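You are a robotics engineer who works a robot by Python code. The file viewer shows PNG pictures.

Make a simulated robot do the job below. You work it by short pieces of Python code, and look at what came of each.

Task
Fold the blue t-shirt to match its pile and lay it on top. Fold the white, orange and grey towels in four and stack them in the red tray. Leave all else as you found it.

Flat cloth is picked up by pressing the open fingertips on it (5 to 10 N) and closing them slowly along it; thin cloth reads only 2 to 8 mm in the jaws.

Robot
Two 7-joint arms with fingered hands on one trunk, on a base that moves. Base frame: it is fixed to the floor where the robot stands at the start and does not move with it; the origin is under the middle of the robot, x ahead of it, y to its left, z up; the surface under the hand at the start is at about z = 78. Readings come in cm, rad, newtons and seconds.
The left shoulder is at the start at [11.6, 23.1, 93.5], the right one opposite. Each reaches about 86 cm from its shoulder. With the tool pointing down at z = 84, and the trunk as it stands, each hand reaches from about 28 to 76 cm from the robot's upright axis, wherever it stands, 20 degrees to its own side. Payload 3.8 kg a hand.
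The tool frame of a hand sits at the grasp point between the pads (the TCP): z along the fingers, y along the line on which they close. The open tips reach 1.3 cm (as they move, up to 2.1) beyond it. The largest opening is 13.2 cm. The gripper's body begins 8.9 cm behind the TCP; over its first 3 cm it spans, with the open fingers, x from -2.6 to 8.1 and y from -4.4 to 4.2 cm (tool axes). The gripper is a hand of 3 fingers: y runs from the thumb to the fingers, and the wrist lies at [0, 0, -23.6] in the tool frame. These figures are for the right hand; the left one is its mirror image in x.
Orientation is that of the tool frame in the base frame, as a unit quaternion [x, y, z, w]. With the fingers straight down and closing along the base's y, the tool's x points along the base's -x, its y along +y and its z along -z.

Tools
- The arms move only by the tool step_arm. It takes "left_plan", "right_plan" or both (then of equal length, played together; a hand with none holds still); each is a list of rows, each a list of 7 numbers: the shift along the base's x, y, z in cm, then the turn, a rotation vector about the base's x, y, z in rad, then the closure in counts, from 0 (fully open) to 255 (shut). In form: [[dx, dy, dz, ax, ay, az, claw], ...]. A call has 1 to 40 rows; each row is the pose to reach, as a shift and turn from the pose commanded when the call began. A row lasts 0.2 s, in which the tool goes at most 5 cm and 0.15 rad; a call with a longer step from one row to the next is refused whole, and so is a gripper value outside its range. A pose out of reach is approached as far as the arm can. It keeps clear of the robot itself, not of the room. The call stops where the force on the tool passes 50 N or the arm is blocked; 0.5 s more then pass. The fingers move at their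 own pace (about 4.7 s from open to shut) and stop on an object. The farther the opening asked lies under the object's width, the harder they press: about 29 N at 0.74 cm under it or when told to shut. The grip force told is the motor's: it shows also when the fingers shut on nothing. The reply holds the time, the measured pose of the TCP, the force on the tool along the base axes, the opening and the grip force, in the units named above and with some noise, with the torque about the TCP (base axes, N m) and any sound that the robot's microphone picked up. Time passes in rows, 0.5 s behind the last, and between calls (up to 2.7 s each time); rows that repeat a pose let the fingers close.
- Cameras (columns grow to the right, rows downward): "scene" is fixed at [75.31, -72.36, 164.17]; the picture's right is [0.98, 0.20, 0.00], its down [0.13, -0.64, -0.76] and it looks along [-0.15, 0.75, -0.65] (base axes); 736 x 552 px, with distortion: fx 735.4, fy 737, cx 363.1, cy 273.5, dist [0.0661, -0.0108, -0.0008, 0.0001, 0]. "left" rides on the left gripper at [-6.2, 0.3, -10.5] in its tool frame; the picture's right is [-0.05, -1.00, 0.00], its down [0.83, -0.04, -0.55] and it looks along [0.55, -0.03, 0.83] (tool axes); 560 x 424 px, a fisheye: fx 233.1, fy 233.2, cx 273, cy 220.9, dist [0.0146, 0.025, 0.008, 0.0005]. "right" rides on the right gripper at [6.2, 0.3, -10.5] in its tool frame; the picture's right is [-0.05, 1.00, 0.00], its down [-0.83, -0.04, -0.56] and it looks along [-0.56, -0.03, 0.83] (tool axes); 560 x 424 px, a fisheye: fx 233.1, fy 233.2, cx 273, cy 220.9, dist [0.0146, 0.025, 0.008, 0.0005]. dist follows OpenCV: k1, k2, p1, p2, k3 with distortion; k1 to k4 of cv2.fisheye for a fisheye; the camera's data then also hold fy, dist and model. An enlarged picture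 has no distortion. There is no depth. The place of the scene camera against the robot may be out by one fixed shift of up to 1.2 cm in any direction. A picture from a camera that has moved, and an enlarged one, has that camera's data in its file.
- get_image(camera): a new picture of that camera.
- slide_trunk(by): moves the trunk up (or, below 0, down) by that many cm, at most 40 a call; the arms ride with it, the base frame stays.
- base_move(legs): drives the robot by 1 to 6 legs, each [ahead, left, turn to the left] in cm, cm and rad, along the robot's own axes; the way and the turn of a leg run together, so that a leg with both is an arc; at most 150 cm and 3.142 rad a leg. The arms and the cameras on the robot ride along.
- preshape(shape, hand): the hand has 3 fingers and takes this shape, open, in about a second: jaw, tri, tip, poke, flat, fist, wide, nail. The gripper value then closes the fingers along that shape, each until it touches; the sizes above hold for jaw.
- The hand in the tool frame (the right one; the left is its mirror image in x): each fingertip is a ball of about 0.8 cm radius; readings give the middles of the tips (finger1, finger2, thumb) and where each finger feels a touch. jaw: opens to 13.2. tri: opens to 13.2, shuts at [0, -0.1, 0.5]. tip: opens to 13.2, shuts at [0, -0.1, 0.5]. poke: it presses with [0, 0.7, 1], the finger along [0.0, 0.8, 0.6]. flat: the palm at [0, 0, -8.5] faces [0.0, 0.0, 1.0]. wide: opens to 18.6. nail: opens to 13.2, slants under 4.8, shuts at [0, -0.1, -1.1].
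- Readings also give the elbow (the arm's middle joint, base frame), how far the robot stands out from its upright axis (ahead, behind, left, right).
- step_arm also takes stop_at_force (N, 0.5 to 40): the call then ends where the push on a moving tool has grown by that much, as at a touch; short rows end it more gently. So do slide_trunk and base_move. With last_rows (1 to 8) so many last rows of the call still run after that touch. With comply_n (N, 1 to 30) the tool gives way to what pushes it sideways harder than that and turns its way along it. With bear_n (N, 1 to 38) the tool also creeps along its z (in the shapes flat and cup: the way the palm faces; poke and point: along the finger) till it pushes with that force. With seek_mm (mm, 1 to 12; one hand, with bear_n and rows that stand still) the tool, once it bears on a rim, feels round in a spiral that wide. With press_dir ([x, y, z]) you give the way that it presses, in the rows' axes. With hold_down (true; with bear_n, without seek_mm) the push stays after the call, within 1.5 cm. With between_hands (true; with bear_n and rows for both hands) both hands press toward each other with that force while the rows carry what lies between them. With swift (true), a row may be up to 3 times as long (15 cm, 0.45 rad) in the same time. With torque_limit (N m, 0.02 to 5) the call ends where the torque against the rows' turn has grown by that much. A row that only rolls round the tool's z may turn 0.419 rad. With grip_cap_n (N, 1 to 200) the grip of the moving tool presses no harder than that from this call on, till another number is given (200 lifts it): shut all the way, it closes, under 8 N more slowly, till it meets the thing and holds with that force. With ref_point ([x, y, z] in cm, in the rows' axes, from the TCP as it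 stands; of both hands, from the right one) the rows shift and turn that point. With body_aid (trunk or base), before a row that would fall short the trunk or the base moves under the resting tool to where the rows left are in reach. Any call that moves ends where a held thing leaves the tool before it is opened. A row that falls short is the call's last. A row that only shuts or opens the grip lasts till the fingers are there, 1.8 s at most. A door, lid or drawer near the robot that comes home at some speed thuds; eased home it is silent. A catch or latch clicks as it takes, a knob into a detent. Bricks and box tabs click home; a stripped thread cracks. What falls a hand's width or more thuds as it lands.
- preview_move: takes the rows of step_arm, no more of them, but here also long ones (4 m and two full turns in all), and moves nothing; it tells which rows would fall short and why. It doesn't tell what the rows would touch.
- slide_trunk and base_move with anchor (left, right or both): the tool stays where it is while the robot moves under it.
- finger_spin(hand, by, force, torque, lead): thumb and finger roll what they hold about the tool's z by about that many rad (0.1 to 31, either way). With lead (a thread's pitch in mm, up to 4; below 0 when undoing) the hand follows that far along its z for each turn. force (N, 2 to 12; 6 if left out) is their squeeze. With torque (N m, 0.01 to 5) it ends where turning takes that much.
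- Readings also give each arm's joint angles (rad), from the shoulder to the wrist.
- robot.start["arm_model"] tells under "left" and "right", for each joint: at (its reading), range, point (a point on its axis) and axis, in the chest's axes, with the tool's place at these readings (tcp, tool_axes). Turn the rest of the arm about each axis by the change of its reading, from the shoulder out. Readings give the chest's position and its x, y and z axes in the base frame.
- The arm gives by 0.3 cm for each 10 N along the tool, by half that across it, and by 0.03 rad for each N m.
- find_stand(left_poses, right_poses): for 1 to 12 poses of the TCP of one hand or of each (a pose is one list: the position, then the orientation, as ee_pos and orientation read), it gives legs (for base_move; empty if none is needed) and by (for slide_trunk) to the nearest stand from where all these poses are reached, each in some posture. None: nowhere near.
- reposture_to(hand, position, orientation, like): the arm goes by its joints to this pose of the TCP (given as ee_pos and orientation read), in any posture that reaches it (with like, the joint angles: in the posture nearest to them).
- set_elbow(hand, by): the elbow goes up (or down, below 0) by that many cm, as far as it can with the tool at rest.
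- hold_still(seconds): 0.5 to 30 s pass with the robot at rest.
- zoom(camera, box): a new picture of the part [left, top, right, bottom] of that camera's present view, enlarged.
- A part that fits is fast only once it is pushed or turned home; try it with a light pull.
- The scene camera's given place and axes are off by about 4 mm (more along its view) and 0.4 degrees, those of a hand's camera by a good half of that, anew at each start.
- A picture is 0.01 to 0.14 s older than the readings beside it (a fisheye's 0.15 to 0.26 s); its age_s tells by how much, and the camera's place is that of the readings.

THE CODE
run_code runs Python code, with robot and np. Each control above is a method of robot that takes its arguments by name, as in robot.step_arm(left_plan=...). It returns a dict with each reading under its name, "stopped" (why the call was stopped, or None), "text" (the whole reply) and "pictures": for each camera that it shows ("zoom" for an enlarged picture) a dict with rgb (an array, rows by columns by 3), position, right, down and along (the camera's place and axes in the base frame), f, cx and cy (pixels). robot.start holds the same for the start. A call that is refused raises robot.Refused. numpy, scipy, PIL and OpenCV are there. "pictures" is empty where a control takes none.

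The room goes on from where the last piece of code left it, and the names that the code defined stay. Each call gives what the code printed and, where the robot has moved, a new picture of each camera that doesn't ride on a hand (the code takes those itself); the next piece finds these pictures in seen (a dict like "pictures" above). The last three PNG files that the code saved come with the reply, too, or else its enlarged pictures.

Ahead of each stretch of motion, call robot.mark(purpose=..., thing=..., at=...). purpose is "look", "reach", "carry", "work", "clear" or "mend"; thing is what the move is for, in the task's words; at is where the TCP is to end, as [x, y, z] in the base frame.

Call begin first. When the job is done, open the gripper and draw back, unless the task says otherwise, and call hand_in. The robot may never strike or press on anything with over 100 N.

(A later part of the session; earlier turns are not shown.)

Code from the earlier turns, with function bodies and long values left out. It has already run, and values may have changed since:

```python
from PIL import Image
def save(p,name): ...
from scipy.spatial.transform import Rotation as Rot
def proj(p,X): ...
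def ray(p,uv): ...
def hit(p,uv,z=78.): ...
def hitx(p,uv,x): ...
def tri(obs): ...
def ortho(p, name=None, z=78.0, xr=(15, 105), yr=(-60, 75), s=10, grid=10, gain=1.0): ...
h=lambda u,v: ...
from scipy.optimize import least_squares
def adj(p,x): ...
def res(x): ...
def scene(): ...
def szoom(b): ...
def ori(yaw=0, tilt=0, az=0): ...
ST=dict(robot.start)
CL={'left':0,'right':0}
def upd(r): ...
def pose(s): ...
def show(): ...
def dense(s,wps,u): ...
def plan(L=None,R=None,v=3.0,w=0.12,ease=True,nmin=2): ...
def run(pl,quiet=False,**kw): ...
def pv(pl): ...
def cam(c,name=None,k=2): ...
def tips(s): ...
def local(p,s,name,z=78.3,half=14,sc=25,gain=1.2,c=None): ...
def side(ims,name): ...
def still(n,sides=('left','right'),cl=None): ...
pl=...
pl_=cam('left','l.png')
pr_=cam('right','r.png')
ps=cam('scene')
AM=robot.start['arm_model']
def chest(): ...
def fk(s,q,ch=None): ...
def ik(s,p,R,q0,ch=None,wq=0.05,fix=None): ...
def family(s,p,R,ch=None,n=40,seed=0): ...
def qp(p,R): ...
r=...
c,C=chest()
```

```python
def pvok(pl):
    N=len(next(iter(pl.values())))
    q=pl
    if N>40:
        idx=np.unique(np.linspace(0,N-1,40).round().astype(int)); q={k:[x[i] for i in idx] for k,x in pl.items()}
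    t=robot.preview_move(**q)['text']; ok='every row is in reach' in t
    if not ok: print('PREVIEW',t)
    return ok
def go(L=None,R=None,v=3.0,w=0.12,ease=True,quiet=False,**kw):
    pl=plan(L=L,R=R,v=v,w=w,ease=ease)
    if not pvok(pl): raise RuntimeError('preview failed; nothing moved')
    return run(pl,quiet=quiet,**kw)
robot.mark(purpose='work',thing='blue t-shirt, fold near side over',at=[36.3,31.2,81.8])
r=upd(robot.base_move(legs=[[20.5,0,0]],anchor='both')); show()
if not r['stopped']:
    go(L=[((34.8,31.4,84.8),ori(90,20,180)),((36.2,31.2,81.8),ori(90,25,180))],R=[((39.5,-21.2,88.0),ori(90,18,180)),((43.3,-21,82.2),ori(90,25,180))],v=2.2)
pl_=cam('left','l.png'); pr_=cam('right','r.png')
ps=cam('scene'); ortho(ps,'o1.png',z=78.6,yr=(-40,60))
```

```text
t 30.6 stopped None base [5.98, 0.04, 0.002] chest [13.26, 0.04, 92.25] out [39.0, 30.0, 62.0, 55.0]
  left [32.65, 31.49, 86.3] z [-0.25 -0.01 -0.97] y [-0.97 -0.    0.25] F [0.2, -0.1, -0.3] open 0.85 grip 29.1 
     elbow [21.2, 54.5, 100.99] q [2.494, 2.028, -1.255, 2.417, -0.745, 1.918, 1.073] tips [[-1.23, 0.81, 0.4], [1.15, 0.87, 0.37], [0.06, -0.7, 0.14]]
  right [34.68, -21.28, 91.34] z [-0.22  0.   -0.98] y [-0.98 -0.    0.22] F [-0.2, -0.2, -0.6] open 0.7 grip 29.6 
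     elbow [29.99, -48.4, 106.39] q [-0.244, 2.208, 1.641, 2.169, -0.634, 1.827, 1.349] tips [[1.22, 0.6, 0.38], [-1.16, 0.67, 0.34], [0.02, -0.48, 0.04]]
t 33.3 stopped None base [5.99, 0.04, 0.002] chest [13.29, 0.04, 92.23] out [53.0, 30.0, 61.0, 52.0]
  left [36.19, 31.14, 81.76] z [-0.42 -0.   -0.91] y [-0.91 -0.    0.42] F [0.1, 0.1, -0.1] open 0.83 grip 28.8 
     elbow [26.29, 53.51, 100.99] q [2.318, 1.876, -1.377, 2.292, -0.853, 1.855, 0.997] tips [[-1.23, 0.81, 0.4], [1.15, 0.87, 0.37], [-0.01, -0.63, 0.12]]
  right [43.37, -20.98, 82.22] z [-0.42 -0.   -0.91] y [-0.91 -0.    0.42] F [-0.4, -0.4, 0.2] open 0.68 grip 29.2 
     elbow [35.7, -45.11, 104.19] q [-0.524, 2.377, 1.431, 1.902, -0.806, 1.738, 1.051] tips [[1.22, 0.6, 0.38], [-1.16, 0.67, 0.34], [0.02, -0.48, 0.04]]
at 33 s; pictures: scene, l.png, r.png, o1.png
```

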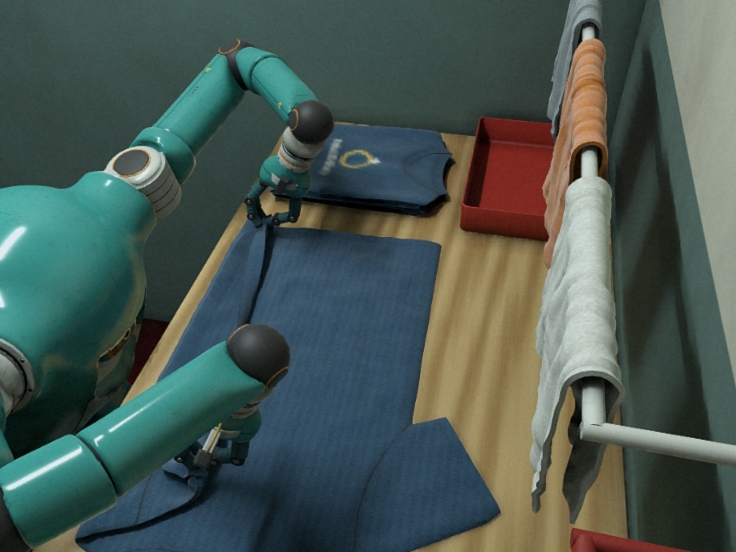

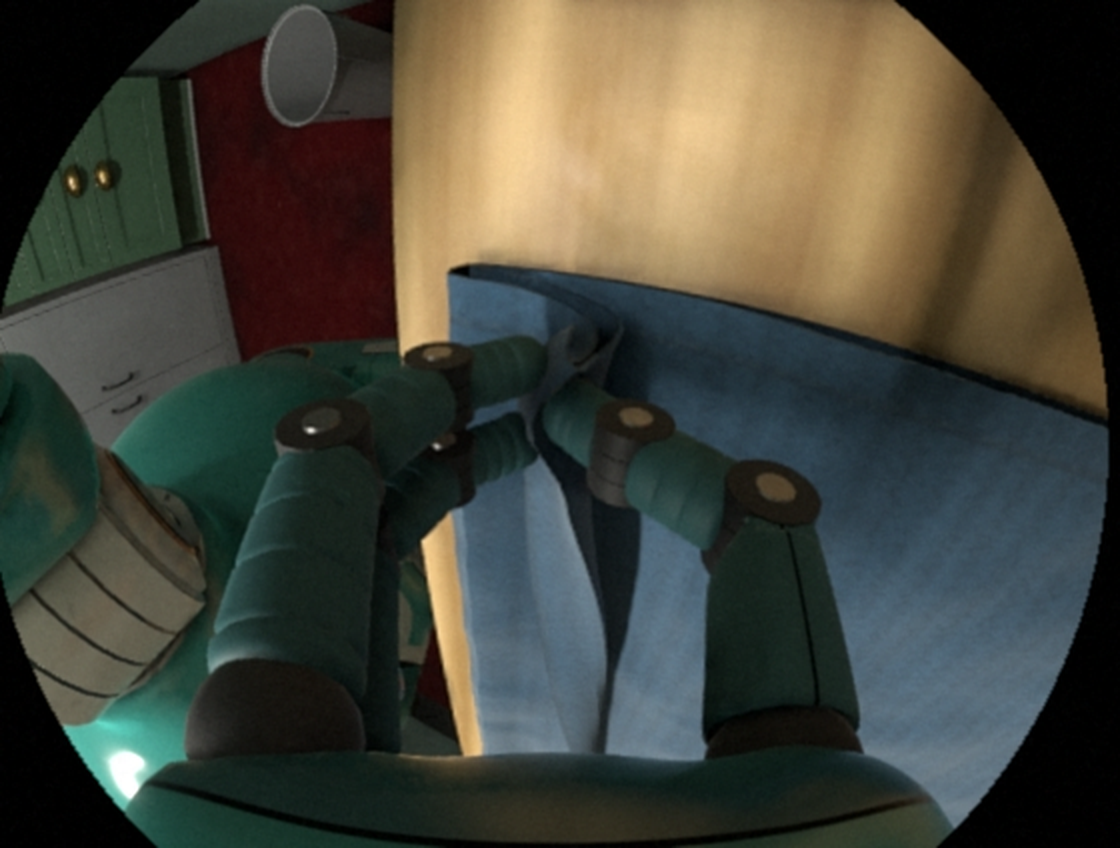

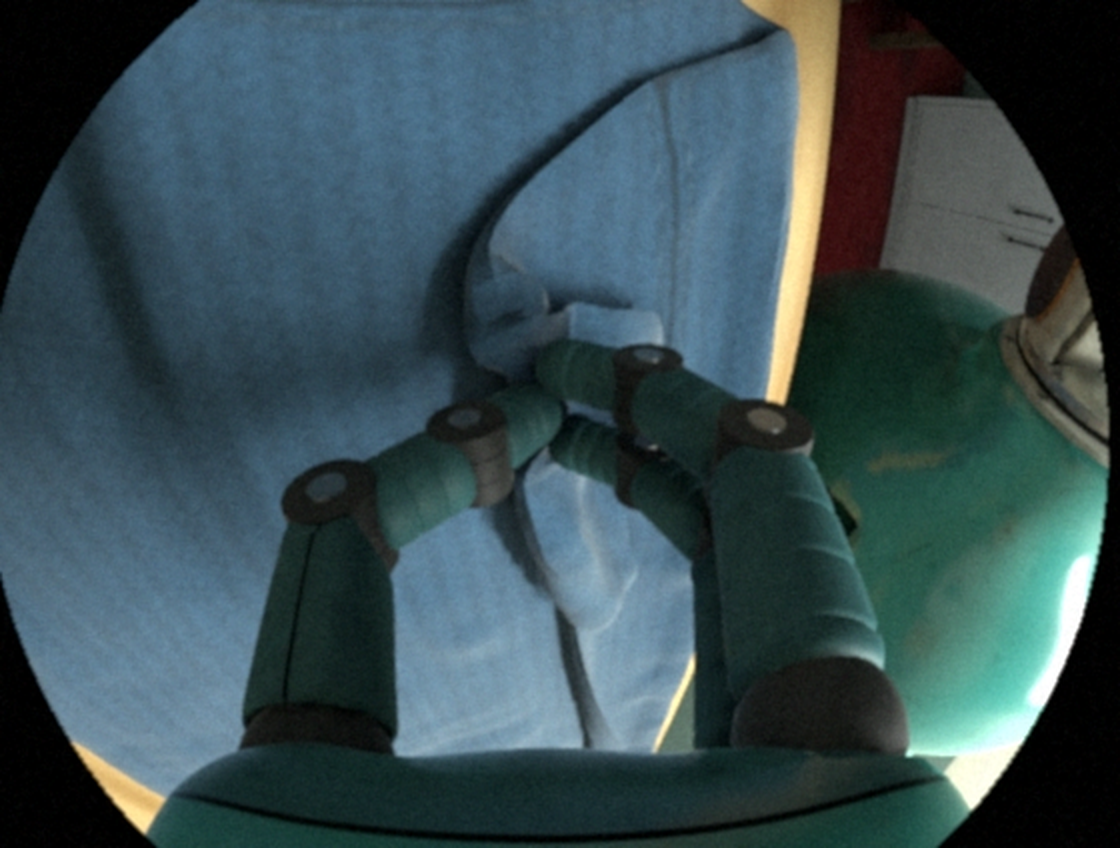

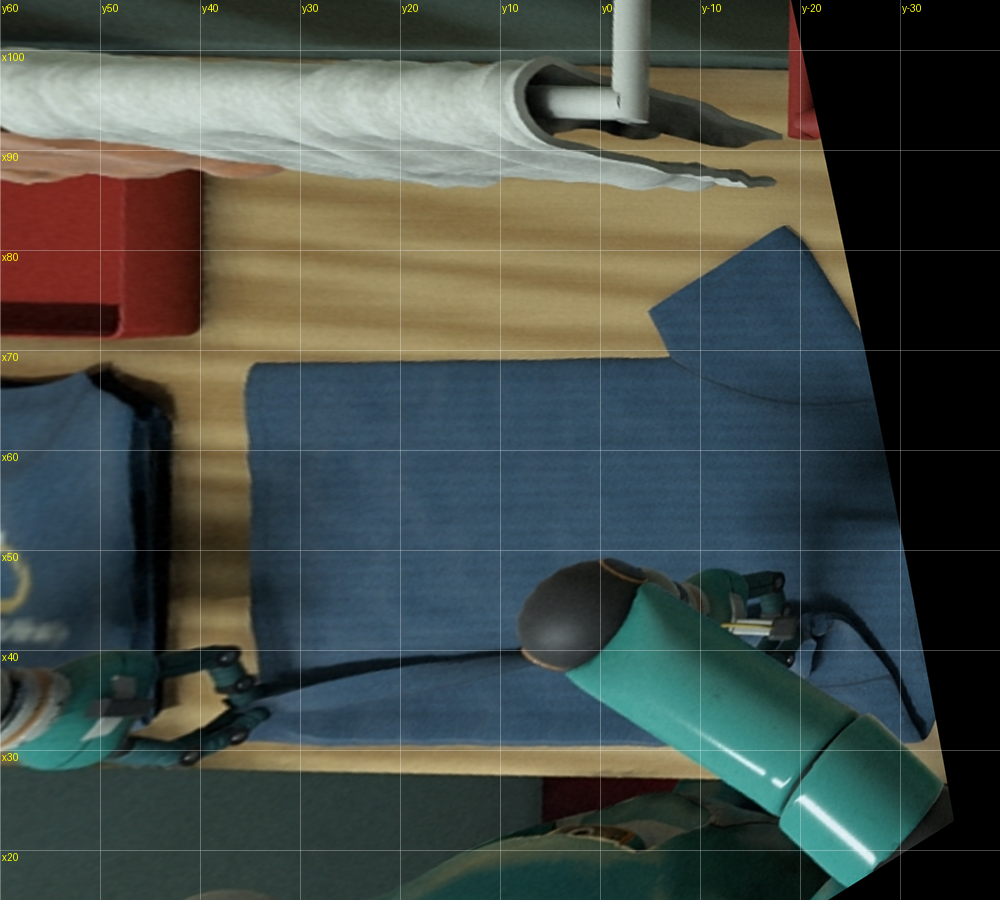

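```python
robot.mark(purpose='clear',thing='blue t-shirt, let go of near side',at=[48,31.5,88])
go(L=[((37.2,31.2,81.3),ori(90,25,180),200),((41.5,31.2,81.5),ori(90,20,180),170),((49,31.6,88),ori(90,5,180),168)],
   R=[((44.2,-21,81.8),ori(90,25,180),200),((47.5,-21,82.5),ori(90,20,180),170),((52,-21,91),ori(90,0,180),168)],v=2.2)
pl_=cam('left','l.png'); pr_=cam('right','r.png')
ps=cam('scene'); ortho(ps,'o1.png',z=78.6,yr=(-40,60))
```

```text
t 36.6 stopped None base [5.99, 0.04, 0.002] chest [13.32, 0.05, 92.15] out [53.0, 30.0, 58.0, 51.0]
  left [49.01, 31.69, 88.04] z [-0.09  0.   -1.  ] y [-1.   -0.    0.09] F [0.2, 0.2, -0.1] open 4.38 grip 0.1 
     elbow [30.7, 51.39, 102.59] q [2.456, 1.717, -1.316, 1.979, -1.07, 1.897, 0.885] tips [[-1.19, 2.98, 0.66], [1.18, 2.97, 0.48], [-0.02, -3.14, 0.44]]
  right [51.92, -21.06, 91.02] z [-0.  0. -1.] y [-1. -0.  0.] F [-0.2, -0.2, -0.2] open 4.47 grip 0.0 
     elbow [34.39, -44.2, 107.42] q [-0.318, 2.395, 1.499, 1.756, -1.014, 1.765, 1.004] tips [[1.29, 3.11, 0.49], [-1.28, 3.15, 0.48], [-0.06, -3.08, 0.39]]
at 37 s; pictures: scene, l.png, r.png, o1.png
```

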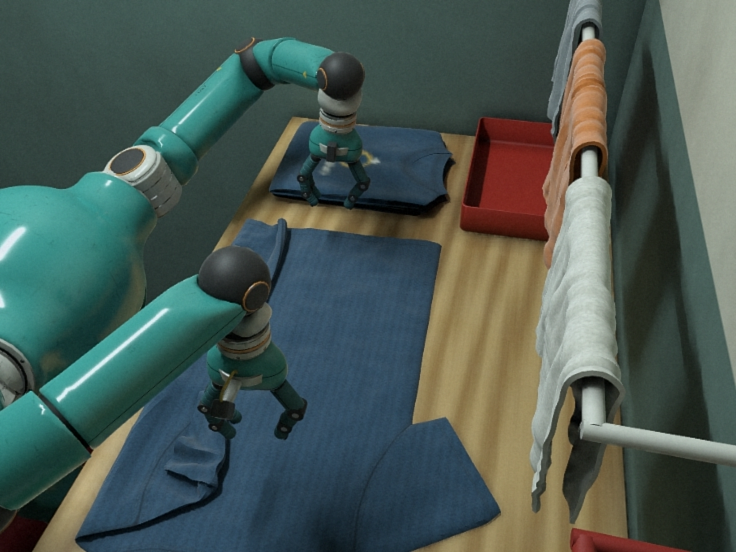

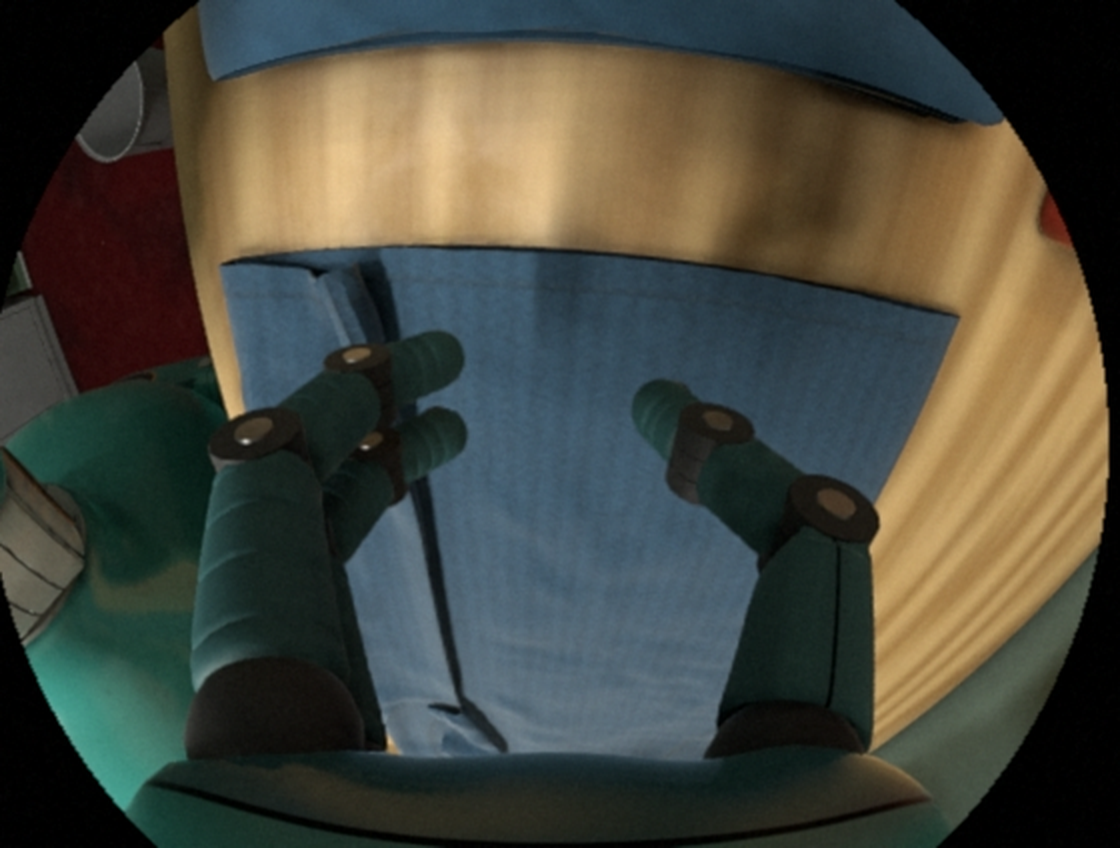

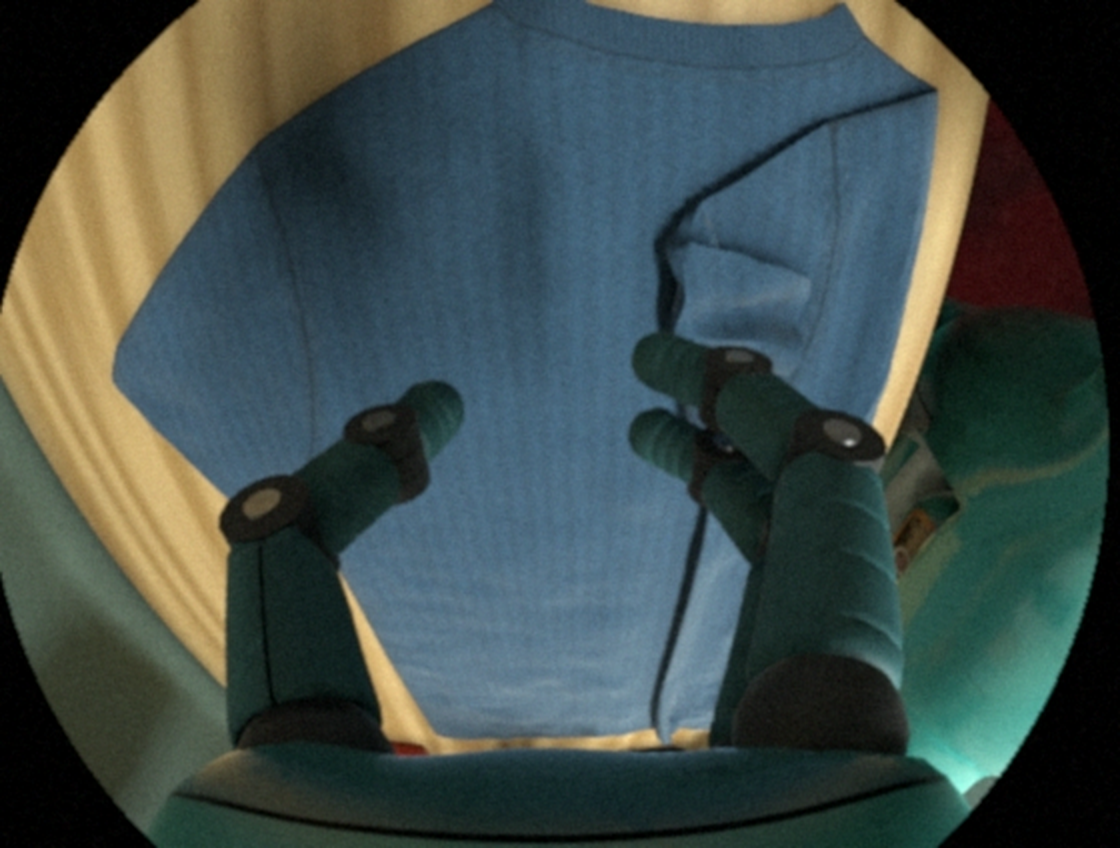

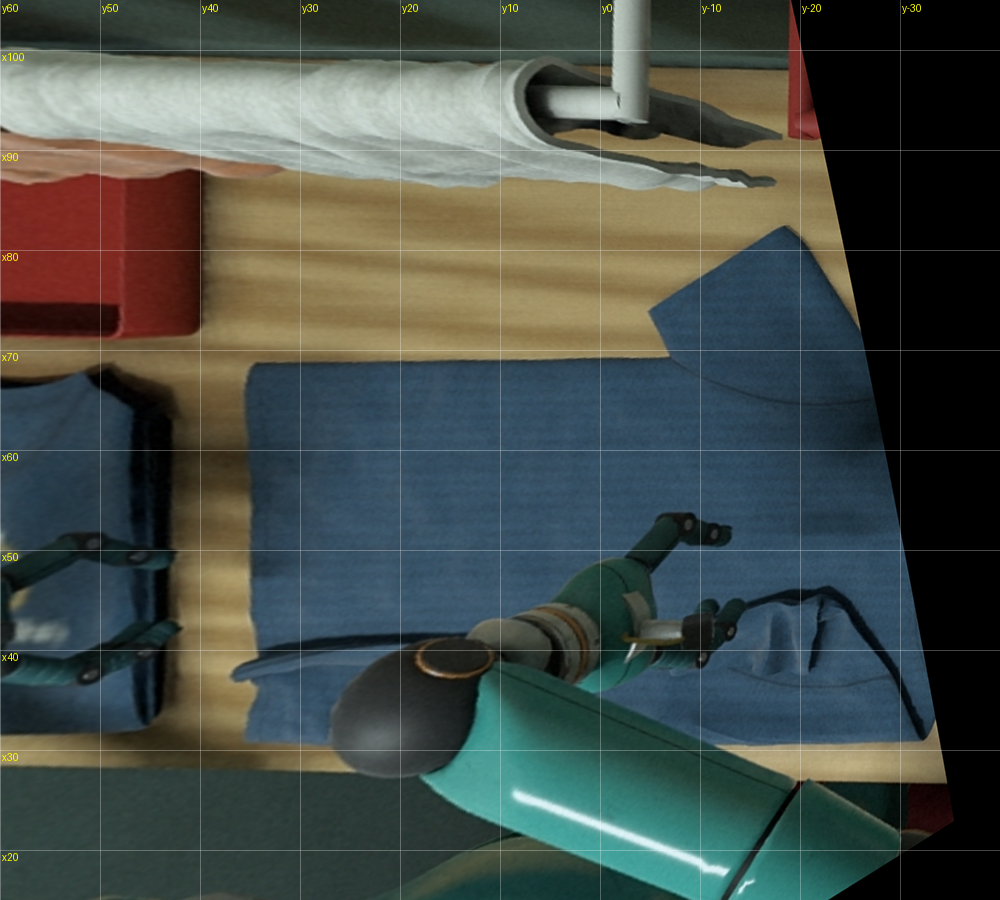

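```python
a=szoom([215,195,335,285]); b=szoom([70,400,270,550])
side([Image.fromarray(np.clip(a['rgb']*1.5,0,255).astype(np.uint8)),Image.fromarray(np.clip(b['rgb']*1.5,0,255).astype(np.uint8))],'a.png')
ortho(pr_,'o2.png',z=78.4,xr=(25,90),yr=(-45,5),s=14,grid=5)
pv(plan(L=[((66.1,32.6,83),ori(90))],R=[((76.3,-18.8,83),ori(90))]))
print('fam'); _=family('right',(76.3,-18.8,84),ori(90),n=20)
```

```text
11 rows: right hand would fall short: row 5, 6, 7, 8, 9, 10, 11 (row 5: joint 2 at its end (1 is at the shoulder); short by 2.6 cm and 0.0 rad; another posture of the arm reaches the last pose; with body_aid the robot looks for a place from which the rows are in reach)
left fingertips at the last pose, as now bent (base frame): [[63.1, 33.7, 82.3], [63.1, 31.3, 82.4], [69.2, 32.5, 82.5]]
right fingertips at the last pose, as now bent (base frame): [[73.2, -19.9, 82.4], [73.2, -17.5, 82.4], [79.4, -18.8, 82.6]]
fam
[ 2.21  0.7  -0.72  0.7  -2.02  2.01  0.42] elbow [ 50.04 -27.47  96.24] margin 0.00
[ 2.22  0.7  -0.72  0.7   1.12 -2.01 -2.73] elbow [ 50.04 -27.44  96.25] margin 0.00
[ 2.34  0.15  1.2   0.71  2.03  2.01 -0.26] elbow [ 49.03 -14.16  96.25] margin 0.00
[ 2.34  0.15  1.2   0.71  2.03  2.01 -0.26] elbow [ 49.03 -14.16  96.25] margin 0.00
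[ 2.35  0.15  1.21  0.71  2.02  2.   -0.27] elbow [ 49.   -14.1   96.34] margin 0.00
[ 2.49  0.81 -1.65  0.71 -1.23  1.7   0.43] elbow [ 48.47 -28.61 102.72] margin 0.30
[ 2.73  0.66 -2.55  0.7  -0.45  1.48  0.23] elbow [ 46.92 -24.43 107.69] margin 0.01
at 37 s; pictures: scene, a.png, o2.png
```

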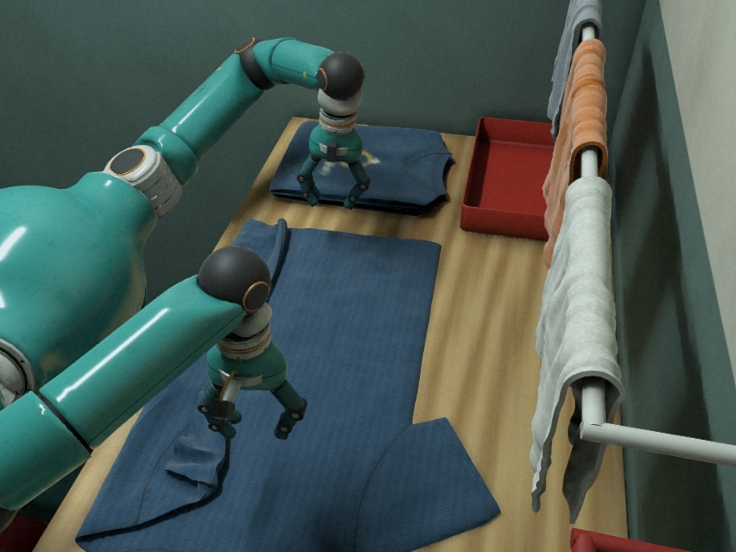

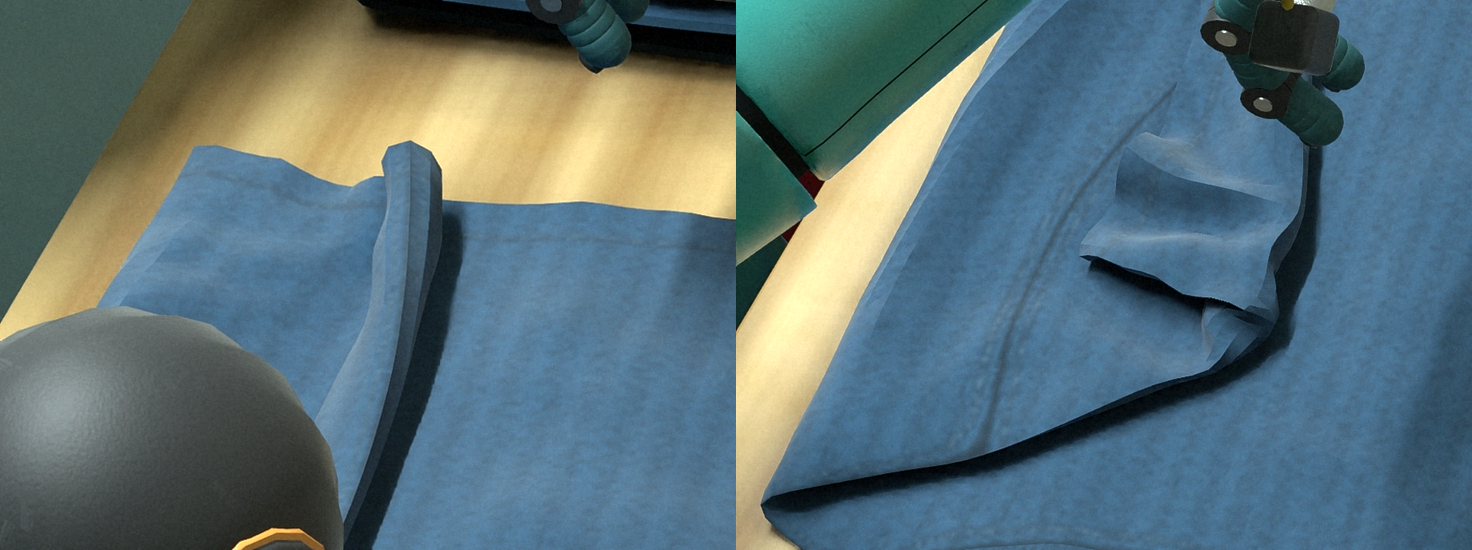

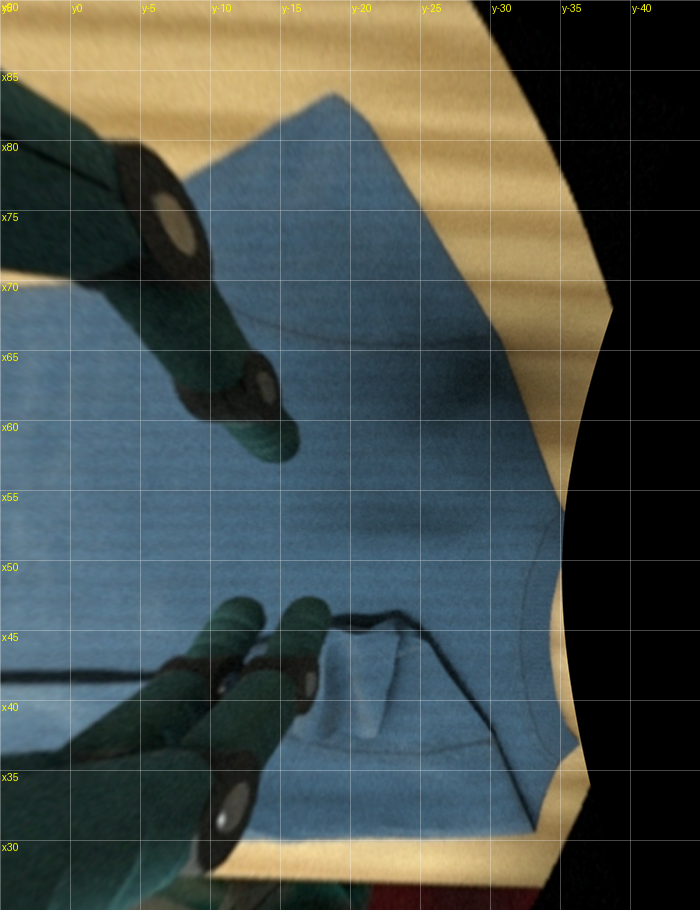

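```python
def hzoom(c,b,name=None,g=1.4):
    p=robot.zoom(camera=c,box=b)['pictures']['zoom']
    if name: Image.fromarray(np.clip(p['rgb']*g,0,255).astype(np.uint8)).save(name)
    return p
z=hzoom('left',[105,110,215,192],'a.png',1.7)
```

```text
at 37 s; pictures: a.png
```

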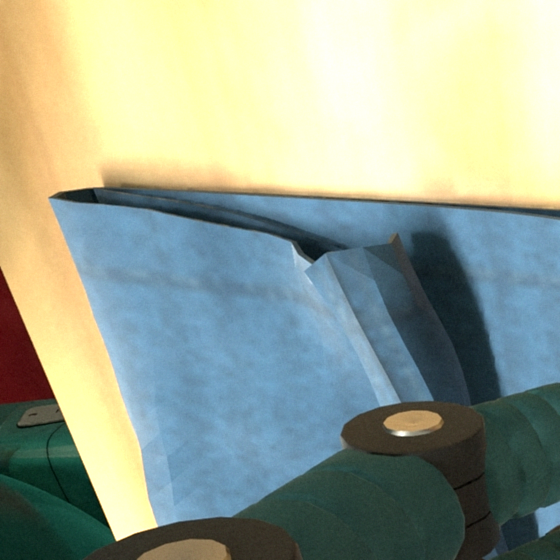

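```python
q0=np.array(ST['right_joint angles'])
for tgt in [(60,-20,90),(66,-19.5,88)]:
    q1,e,pts=ik('right',np.array(tgt,float),ori(90),np.array([2.45,1.2,-1.5,1.4,-1.1,1.8,0.7])); print(tgt,q1,e)
    for f in np.linspace(0,1,9):
        a=fk('right',q0+(q1-q0)*f); print('  ',a[0],'wrist',a[2][5],'elbow',a[2][3])
```

```text
(60, -20, 90) [ 2.59  1.28 -1.46  1.63 -1.16  1.79  0.95] 6.466403528622758e-05
   [ 51.9  -21.06  91.01] wrist [ 52.   -21.12 114.65] elbow [ 34.39 -44.17 107.4 ]
   [ 52.76 -28.99  93.79] wrist [ 50.63 -28.54 117.33] elbow [ 29.25 -47.46 108.42]
   [ 52.53 -35.57  94.33] wrist [ 49.27 -36.43 117.73] elbow [ 25.5  -50.65 106.47]
   [ 52.69 -39.17  92.39] wrist [ 49.21 -42.62 115.52] elbow [ 24.3  -53.03 102.66]
   [ 54.08 -38.88  89.33] wrist [ 51.32 -45.13 111.96] elbow [ 26.04 -53.97  98.68]
   [ 56.32 -35.04  86.93] wrist [ 55.15 -43.04 109.14] elbow [ 30.13 -53.12  96.23]
   [ 58.34 -29.19  86.22] wrist [ 58.9  -36.85 108.58] elbow [ 35.17 -50.51  96.55]
   [ 59.49 -23.53  87.27] wrist [ 60.75 -28.38 110.38] elbow [ 39.37 -46.53 100.01]
   [ 60. -20.  90.] wrist [ 59.99 -20.   113.64] elbow [ 41.05 -41.86 106.04]
(66, -19.5, 88) [ 2.54  1.15 -1.5   1.38 -1.22  1.76  0.81] 1.7750087281034313e-05
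   [ 51.9  -21.06  91.01] wrist [ 52.   -21.12 114.65] elbow [ 34.39 -44.17 107.4 ]
   [ 53.47 -29.95  93.88] wrist [ 51.2  -29.99 117.41] elbow [ 29.1  -47.83 108.04]
   [ 53.68 -37.48  94.07] wrist [ 50.15 -39.3  117.37] elbow [ 25.42 -51.22 105.52]
   [ 54.33 -41.63  91.27] wrist [ 50.55 -46.42 114.11] elbow [ 24.59 -53.55 101.1 ]
   [ 56.47 -41.22  87.16] wrist [ 53.59 -49.06 109.28] elbow [ 26.97 -54.15  96.64]
   [ 59.64 -36.65  83.94] wrist [ 58.66 -46.25 105.52] elbow [ 31.81 -52.65  94.02]
   [ 62.56 -29.82  82.89] wrist [ 63.64 -38.79 104.74] elbow [ 37.52 -49.16  94.53]
   [ 64.56 -23.37  84.2 ] wrist [ 66.35 -28.96 107.1 ] elbow [ 42.11 -44.19  98.48]
   [ 66.  -19.5  88. ] wrist [ 65.99 -19.5  111.64] elbow [ 43.85 -38.52 105.13]
at 37 s; pictures: none, as the robot has not moved
```

```python
robot.mark(purpose='reach',thing='blue t-shirt, far sleeve',at=[78.2,-19.2,83])
r=upd(robot.reposture_to(hand='right',position=[61,-20,90],orientation=[*map(float,ori(90).as_quat())],like=[2.59,1.26,-1.46,1.6,-1.16,1.79,0.93])); show()
robot.mark(purpose='work',thing='blue t-shirt, smooth the hem edge on the way to the far hem corner',at=[65.4,32.6,83])
go(L=[((40,32.3,85),ori(90)),((37.8,32.5,80.6),ori(90)),((41,32.5,80.3)),((46.5,32.5,80.3)),((56,32.6,83.5)),((65.4,32.6,83),ori(90),172)] if False else
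   [((40,32.3,85),ori(90)),((37.8,32.5,80.7),ori(90)),((41,32.5,80.35),),((46.5,32.5,80.35),),((56,32.6,83.5),),((65.4,32.6,83),ori(90),172)],
   R=[((65,-19.8,88.5),),((67,-19.7,87.7),),((68.5,-19.6,87),),((71,-19.5,86),),((75,-19.3,84.5),),((78.2,-19.2,83),ori(90),172)],v=[3,2,1.5,1.5,3,3])
pl_=cam('left','l.png'); pr_=cam('right','r.png')
side([local(pl_,'left',None),local(pr_,'right',None)],'a.png')
```

```text
t 42.7 stopped None base [5.99, 0.04, 0.002] chest [13.28, 0.04, 92.26] out [62.0, 30.0, 58.0, 49.0]
  left [48.99, 31.68, 88.03] z [-0.09  0.   -1.  ] y [-1.   -0.    0.09] F [0.1, 0.2, -0.3] open 4.39 grip 0.2 
     elbow [30.7, 51.5, 102.6] q [2.445, 1.717, -1.309, 1.981, -1.072, 1.895, 0.885] tips [[-1.19, 2.98, 0.66], [1.18, 2.97, 0.48], [-0.02, -3.14, 0.44]]
  right [61.05, -19.98, 89.98] z [-0. -0. -1.] y [-1.  0.  0.] F [0.0, -0.4, -0.2] open 4.47 grip 0.1 
     elbow [41.8, -41.3, 105.39] q [2.541, 1.253, -1.408, 1.585, -1.19, 1.813, 0.932] tips [[1.29, 3.11, 0.49], [-1.28, 3.15, 0.48], [-0.06, -3.08, 0.39]]
t 47.1 stopped None base [5.99, 0.04, 0.002] chest [13.29, 0.05, 92.25] out [79.0, 30.0, 53.0, 32.0]
  left [65.39, 32.58, 83.0] z [ 0.  0. -1.] y [-1.  0. -0.] F [0.4, 0.2, -0.3] open 4.32 grip 0.1 
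     elbow [40.21, 46.3, 98.09] q [2.133, 1.375, -1.098, 1.454, -1.443, 1.847, 0.602] tips [[-1.19, 2.98, 0.66], [1.18, 2.97, 0.48], [-0.02, -3.14, 0.44]]
  right [78.11, -19.2, 83.02] z [ 0.  0. -1.] y [-1. -0. -0.] F [0.0, -0.5, 0.0] open 4.39 grip 0.1 
     elbow [49.5, -25.5, 100.61] q [2.416, 0.696, -1.484, 0.476, -1.393, 1.754, 0.314] tips [[1.16, 3.05, 0.49], [-1.14, 3.01, 0.52], [-0.06, -3.08, 0.39]]
at 47 s; pictures: scene, l.png, r.png, a.png
```

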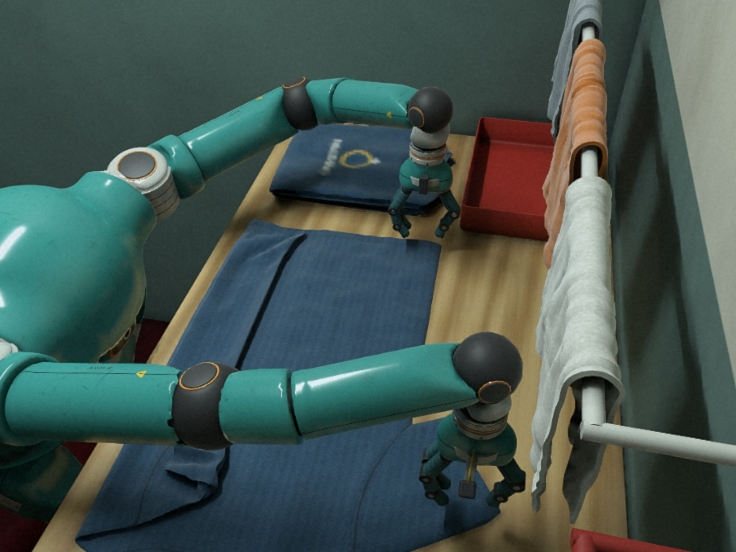

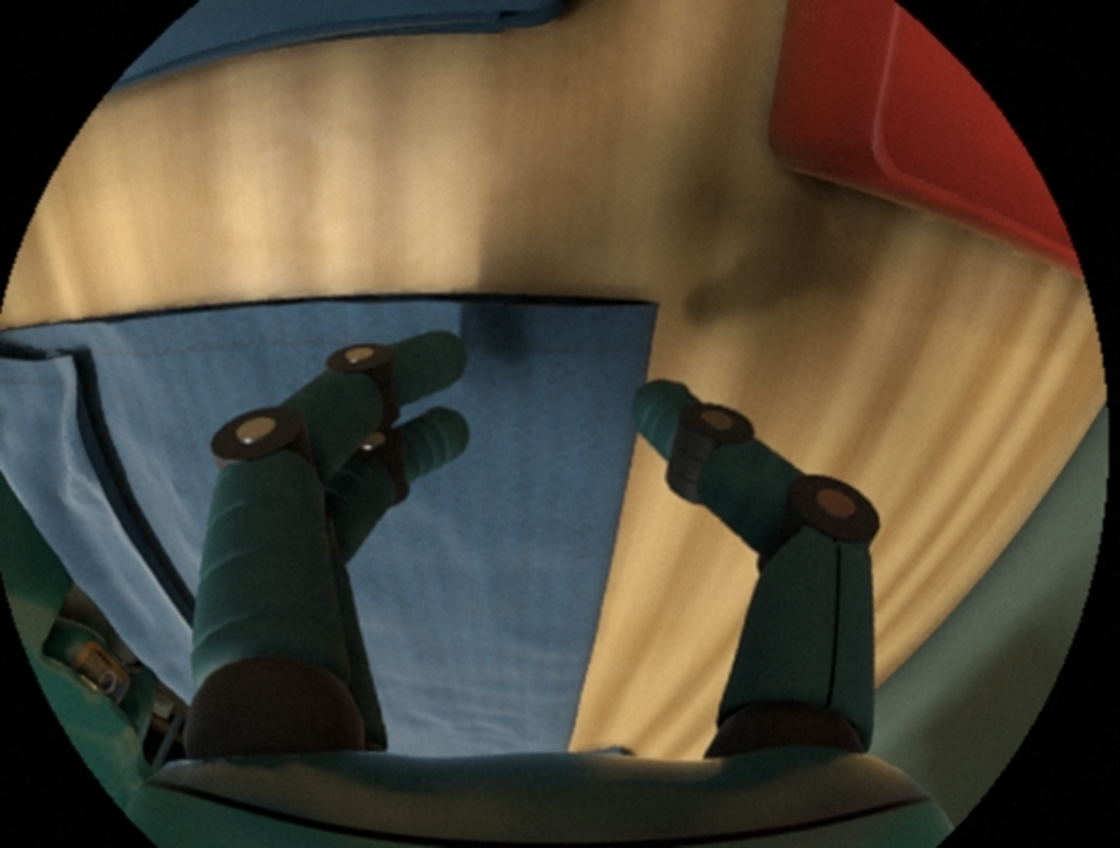

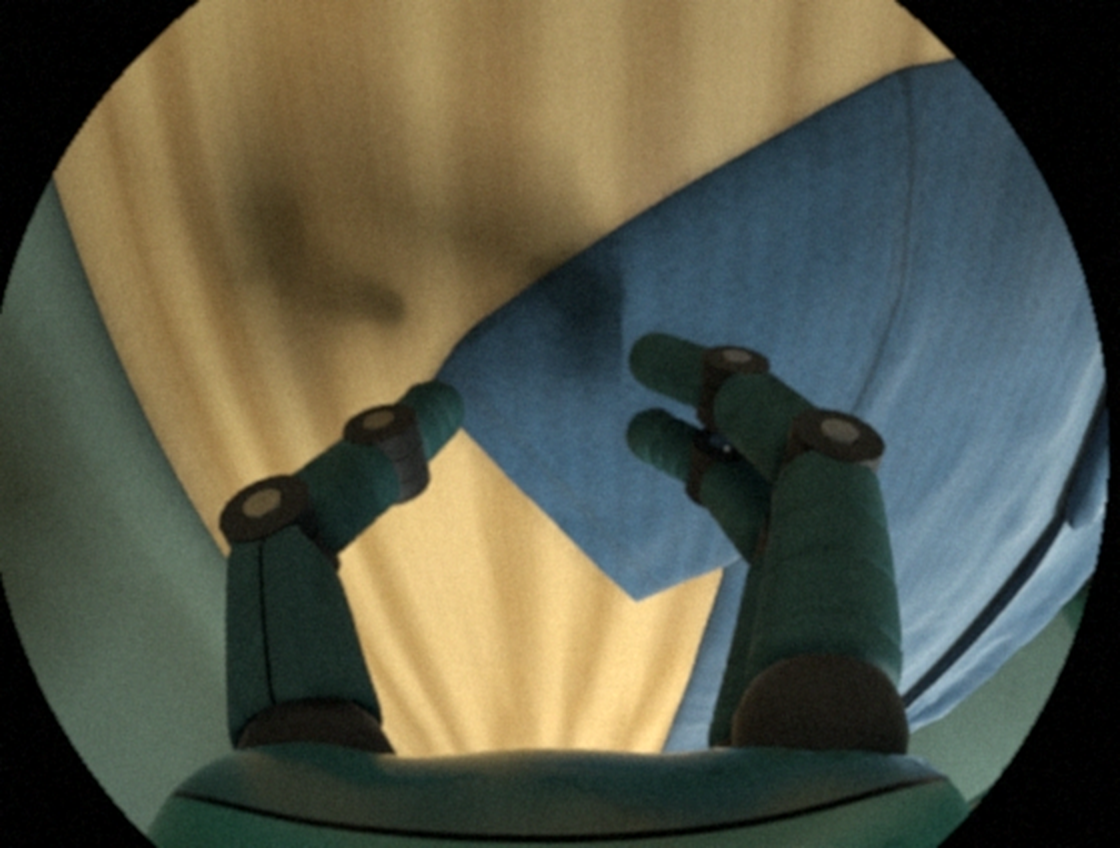

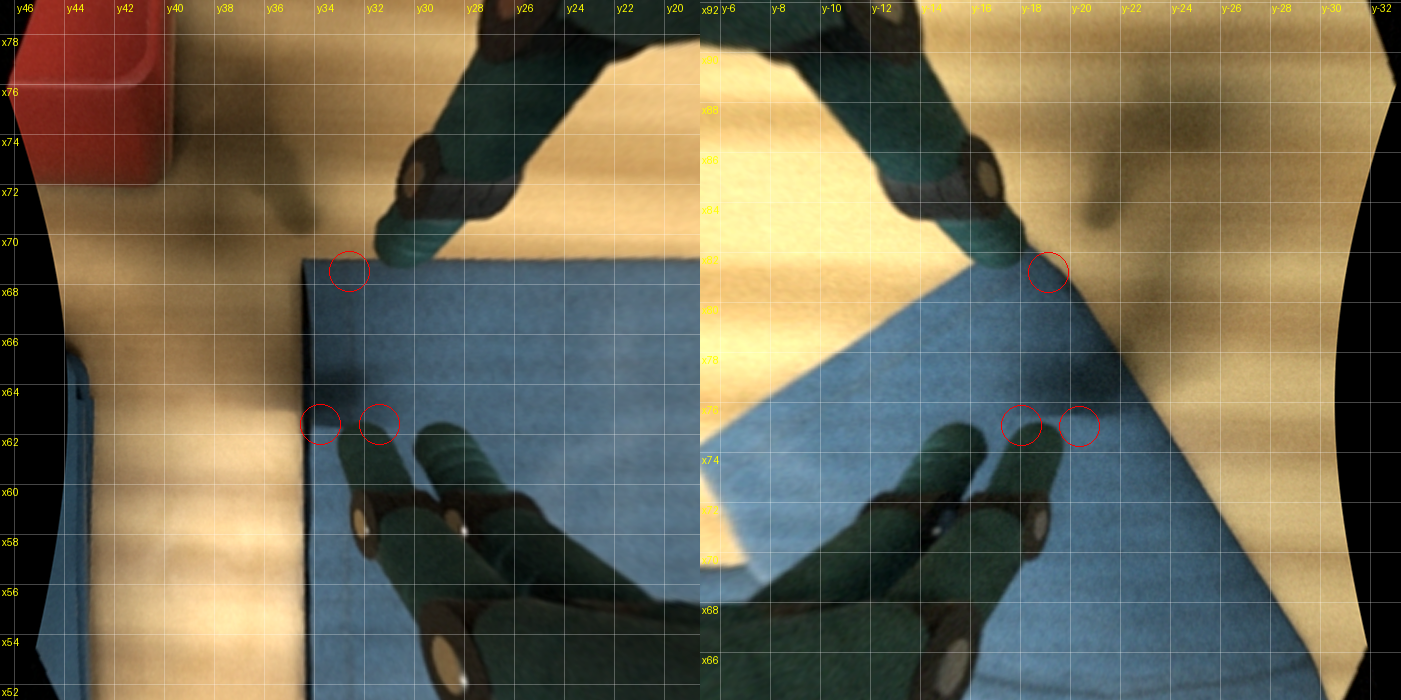

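```python
def pinch(sides=('left','right'),f=7,n0=3,n=5):
    pl={s+'_plan':[[0,0,0,0,0,0,int(CL[s])]]*n0+[[0,0,0,0,0,0,255]]*n for s in sides}
    r=run(pl,bear_n=f,quiet=True)
    for k in range(3):
        if all(ST[s+'_gripper_force']>20 for s in sides): break
        r=run({s+'_plan':[[0,0,0,0,0,0,255]]*2 for s in sides},bear_n=f,quiet=True)
    show(); return r
robot.mark(purpose='reach',thing='blue t-shirt, far hem corner and far sleeve',at=[65.4,31.9,79.5])
go(L=[((65.4,31.9,79.75),ori(90))],R=[((78.1,-18.7,79.75),ori(90))],v=1.2,stop_at_force=5)
robot.mark(purpose='work',thing='blue t-shirt, pinch its far side',at=[65.4,31.9,79.4])
pinch()
pl_=cam('left','l.png'); pr_=cam('right','r.png')
```

```text
t 49.0 stopped None base [6.0, 0.04, 0.002] chest [13.29, 0.04, 92.25] out [79.0, 30.0, 53.0, 34.0]
  left [65.38, 31.88, 79.69] z [ 0.  0. -1.] y [-1.  0. -0.] F [0.2, 0.3, -0.1] open 4.32 grip 0.1 
     elbow [40.2, 46.59, 96.9] q [2.068, 1.375, -1.105, 1.504, -1.457, 1.777, 0.63] tips [[-1.19, 2.98, 0.66], [1.18, 2.97, 0.48], [-0.02, -3.14, 0.44]]
  right [78.2, -18.67, 79.81] z [ 0.  0. -1.] y [-1. -0. -0.] F [-0.3, -0.5, -0.1] open 4.39 grip 0.1 
     elbow [49.69, -26.89, 99.09] q [2.361, 0.73, -1.478, 0.585, -1.393, 1.695, 0.375] tips [[1.16, 3.05, 0.49], [-1.14, 3.01, 0.52], [-0.06, -3.08, 0.39]]
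t 53.4 stopped None base [6.0, 0.04, 0.002] chest [13.19, 0.04, 92.27] out [77.0, 30.0, 53.0, 34.0]
  left [65.25, 31.85, 79.44] z [ 0.  0. -1.] y [-1.  0. -0.] F [-1.0, -0.1, 6.4] open 0.0 grip 28.9 
     elbow [40.09, 46.7, 96.79] q [2.059, 1.377, -1.103, 1.51, -1.459, 1.77, 0.632] tips [[-1.15, 0.96, 0.51], [1.17, 0.83, 0.53], [-0.02, -0.55, 0.37]]
  right [78.06, -18.72, 79.38] z [ 0.01  0.01 -1.  ] y [-1.    0.   -0.01] F [-1.0, -0.2, 6.2] open 0.0 grip 29.2 
     elbow [49.7, -27.31, 98.89] q [2.353, 0.74, -1.477, 0.607, -1.393, 1.684, 0.387] tips [[1.25, 0.99, 0.46], [-1.23, 1.04, 0.48], [-0.01, -0.31, 0.44]]
at 53 s; pictures: scene, l.png, r.png
```

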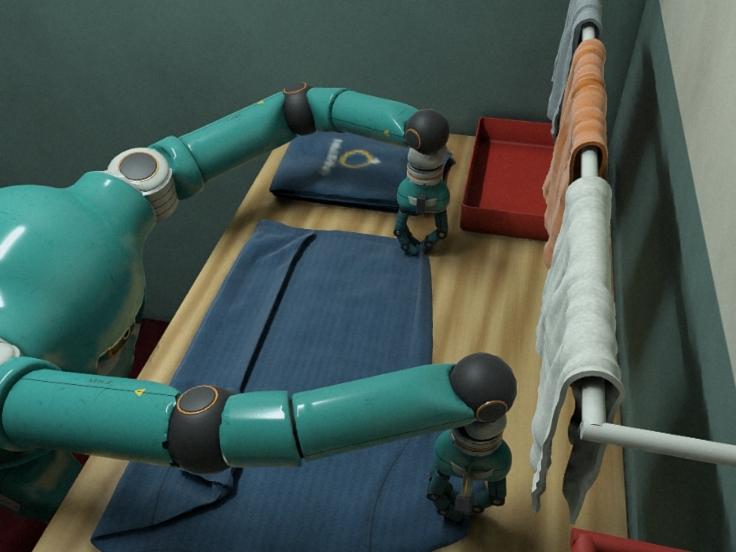

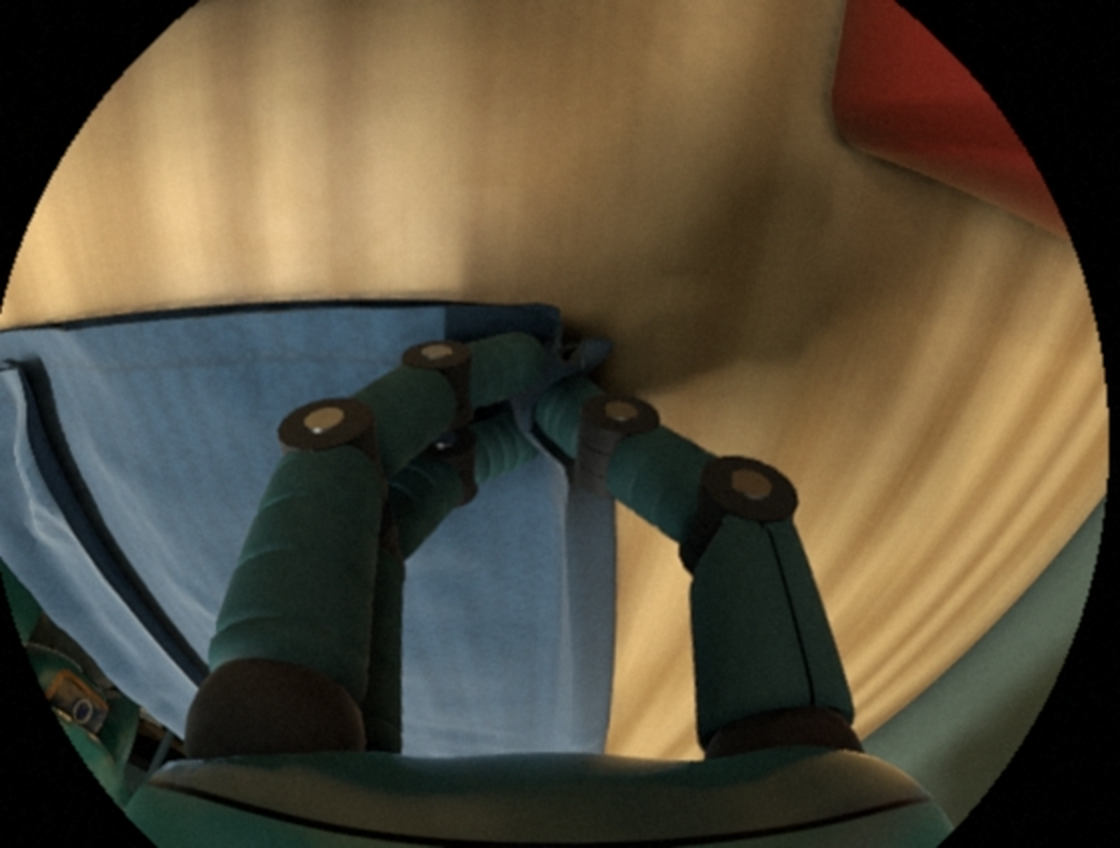

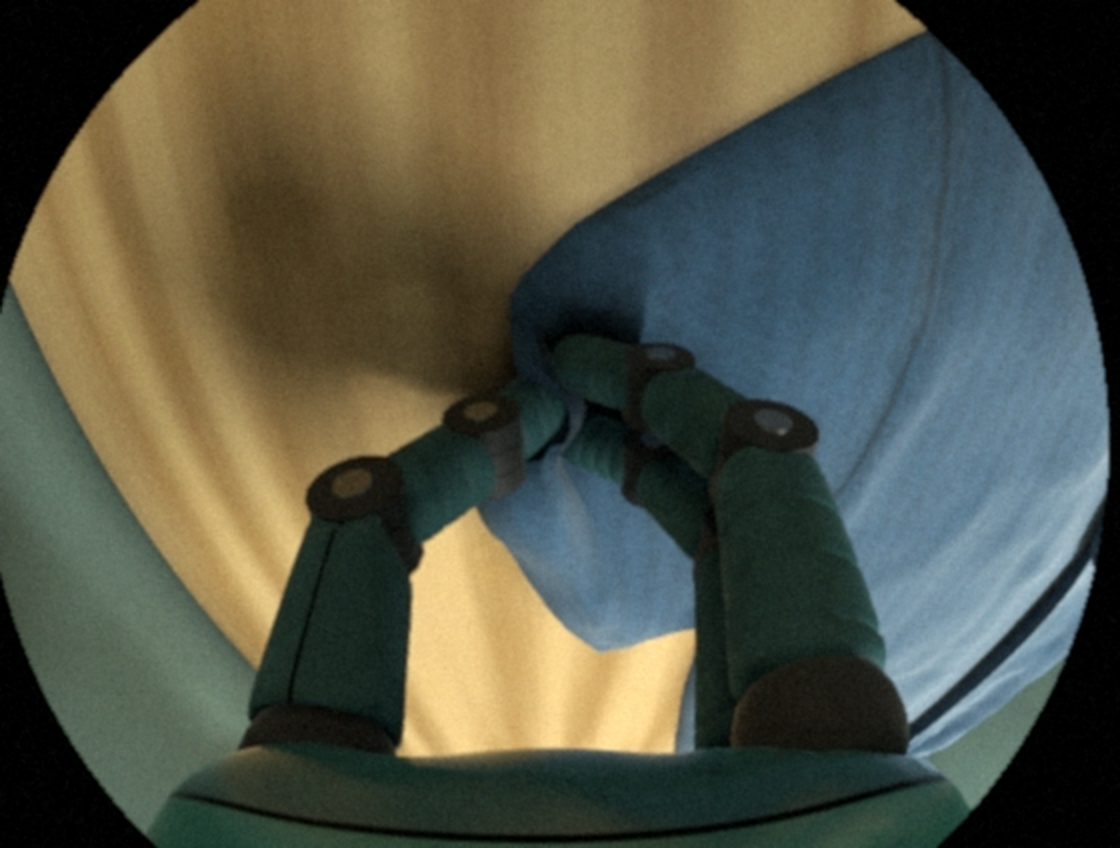

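```python
robot.mark(purpose='work',thing='blue t-shirt, fold far side over',at=[58,32,81.5])
go(L=[((64.6,31.9,82.3),ori(90))],R=[((76.5,-18.7,85.5),ori(90))],v=1.8)
pl_=cam('left','l.png'); pr_=cam('right','r.png')
ps=cam('scene'); ortho(ps,'o1.png',z=78.6,yr=(-40,60))
```

```text
t 55.0 stopped None base [5.99, 0.04, 0.002] chest [13.3, 0.04, 92.26] out [75.0, 30.0, 53.0, 34.0]
  left [64.71, 31.96, 81.9] z [-0.01 -0.   -1.  ] y [-1.    0.    0.01] F [0.0, -0.2, -0.4] open 0.0 grip 29.3 
     elbow [40.0, 46.61, 97.6] q [2.1, 1.382, -1.084, 1.499, -1.438, 1.833, 0.635] tips [[-1.15, 0.96, 0.51], [1.17, 0.83, 0.53], [0.06, -0.4, 0.35]]
  right [76.56, -18.64, 85.11] z [-0.01  0.   -1.  ] y [-1.    0.    0.01] F [-0.6, -0.5, -0.4] open 0.0 grip 29.5 
     elbow [48.9, -27.4, 101.9] q [2.443, 0.763, -1.464, 0.623, -1.382, 1.789, 0.407] tips [[1.25, 0.99, 0.46], [-1.23, 1.04, 0.48], [-0.01, -0.31, 0.44]]
at 56 s; pictures: scene, l.png, r.png, o1.png
```

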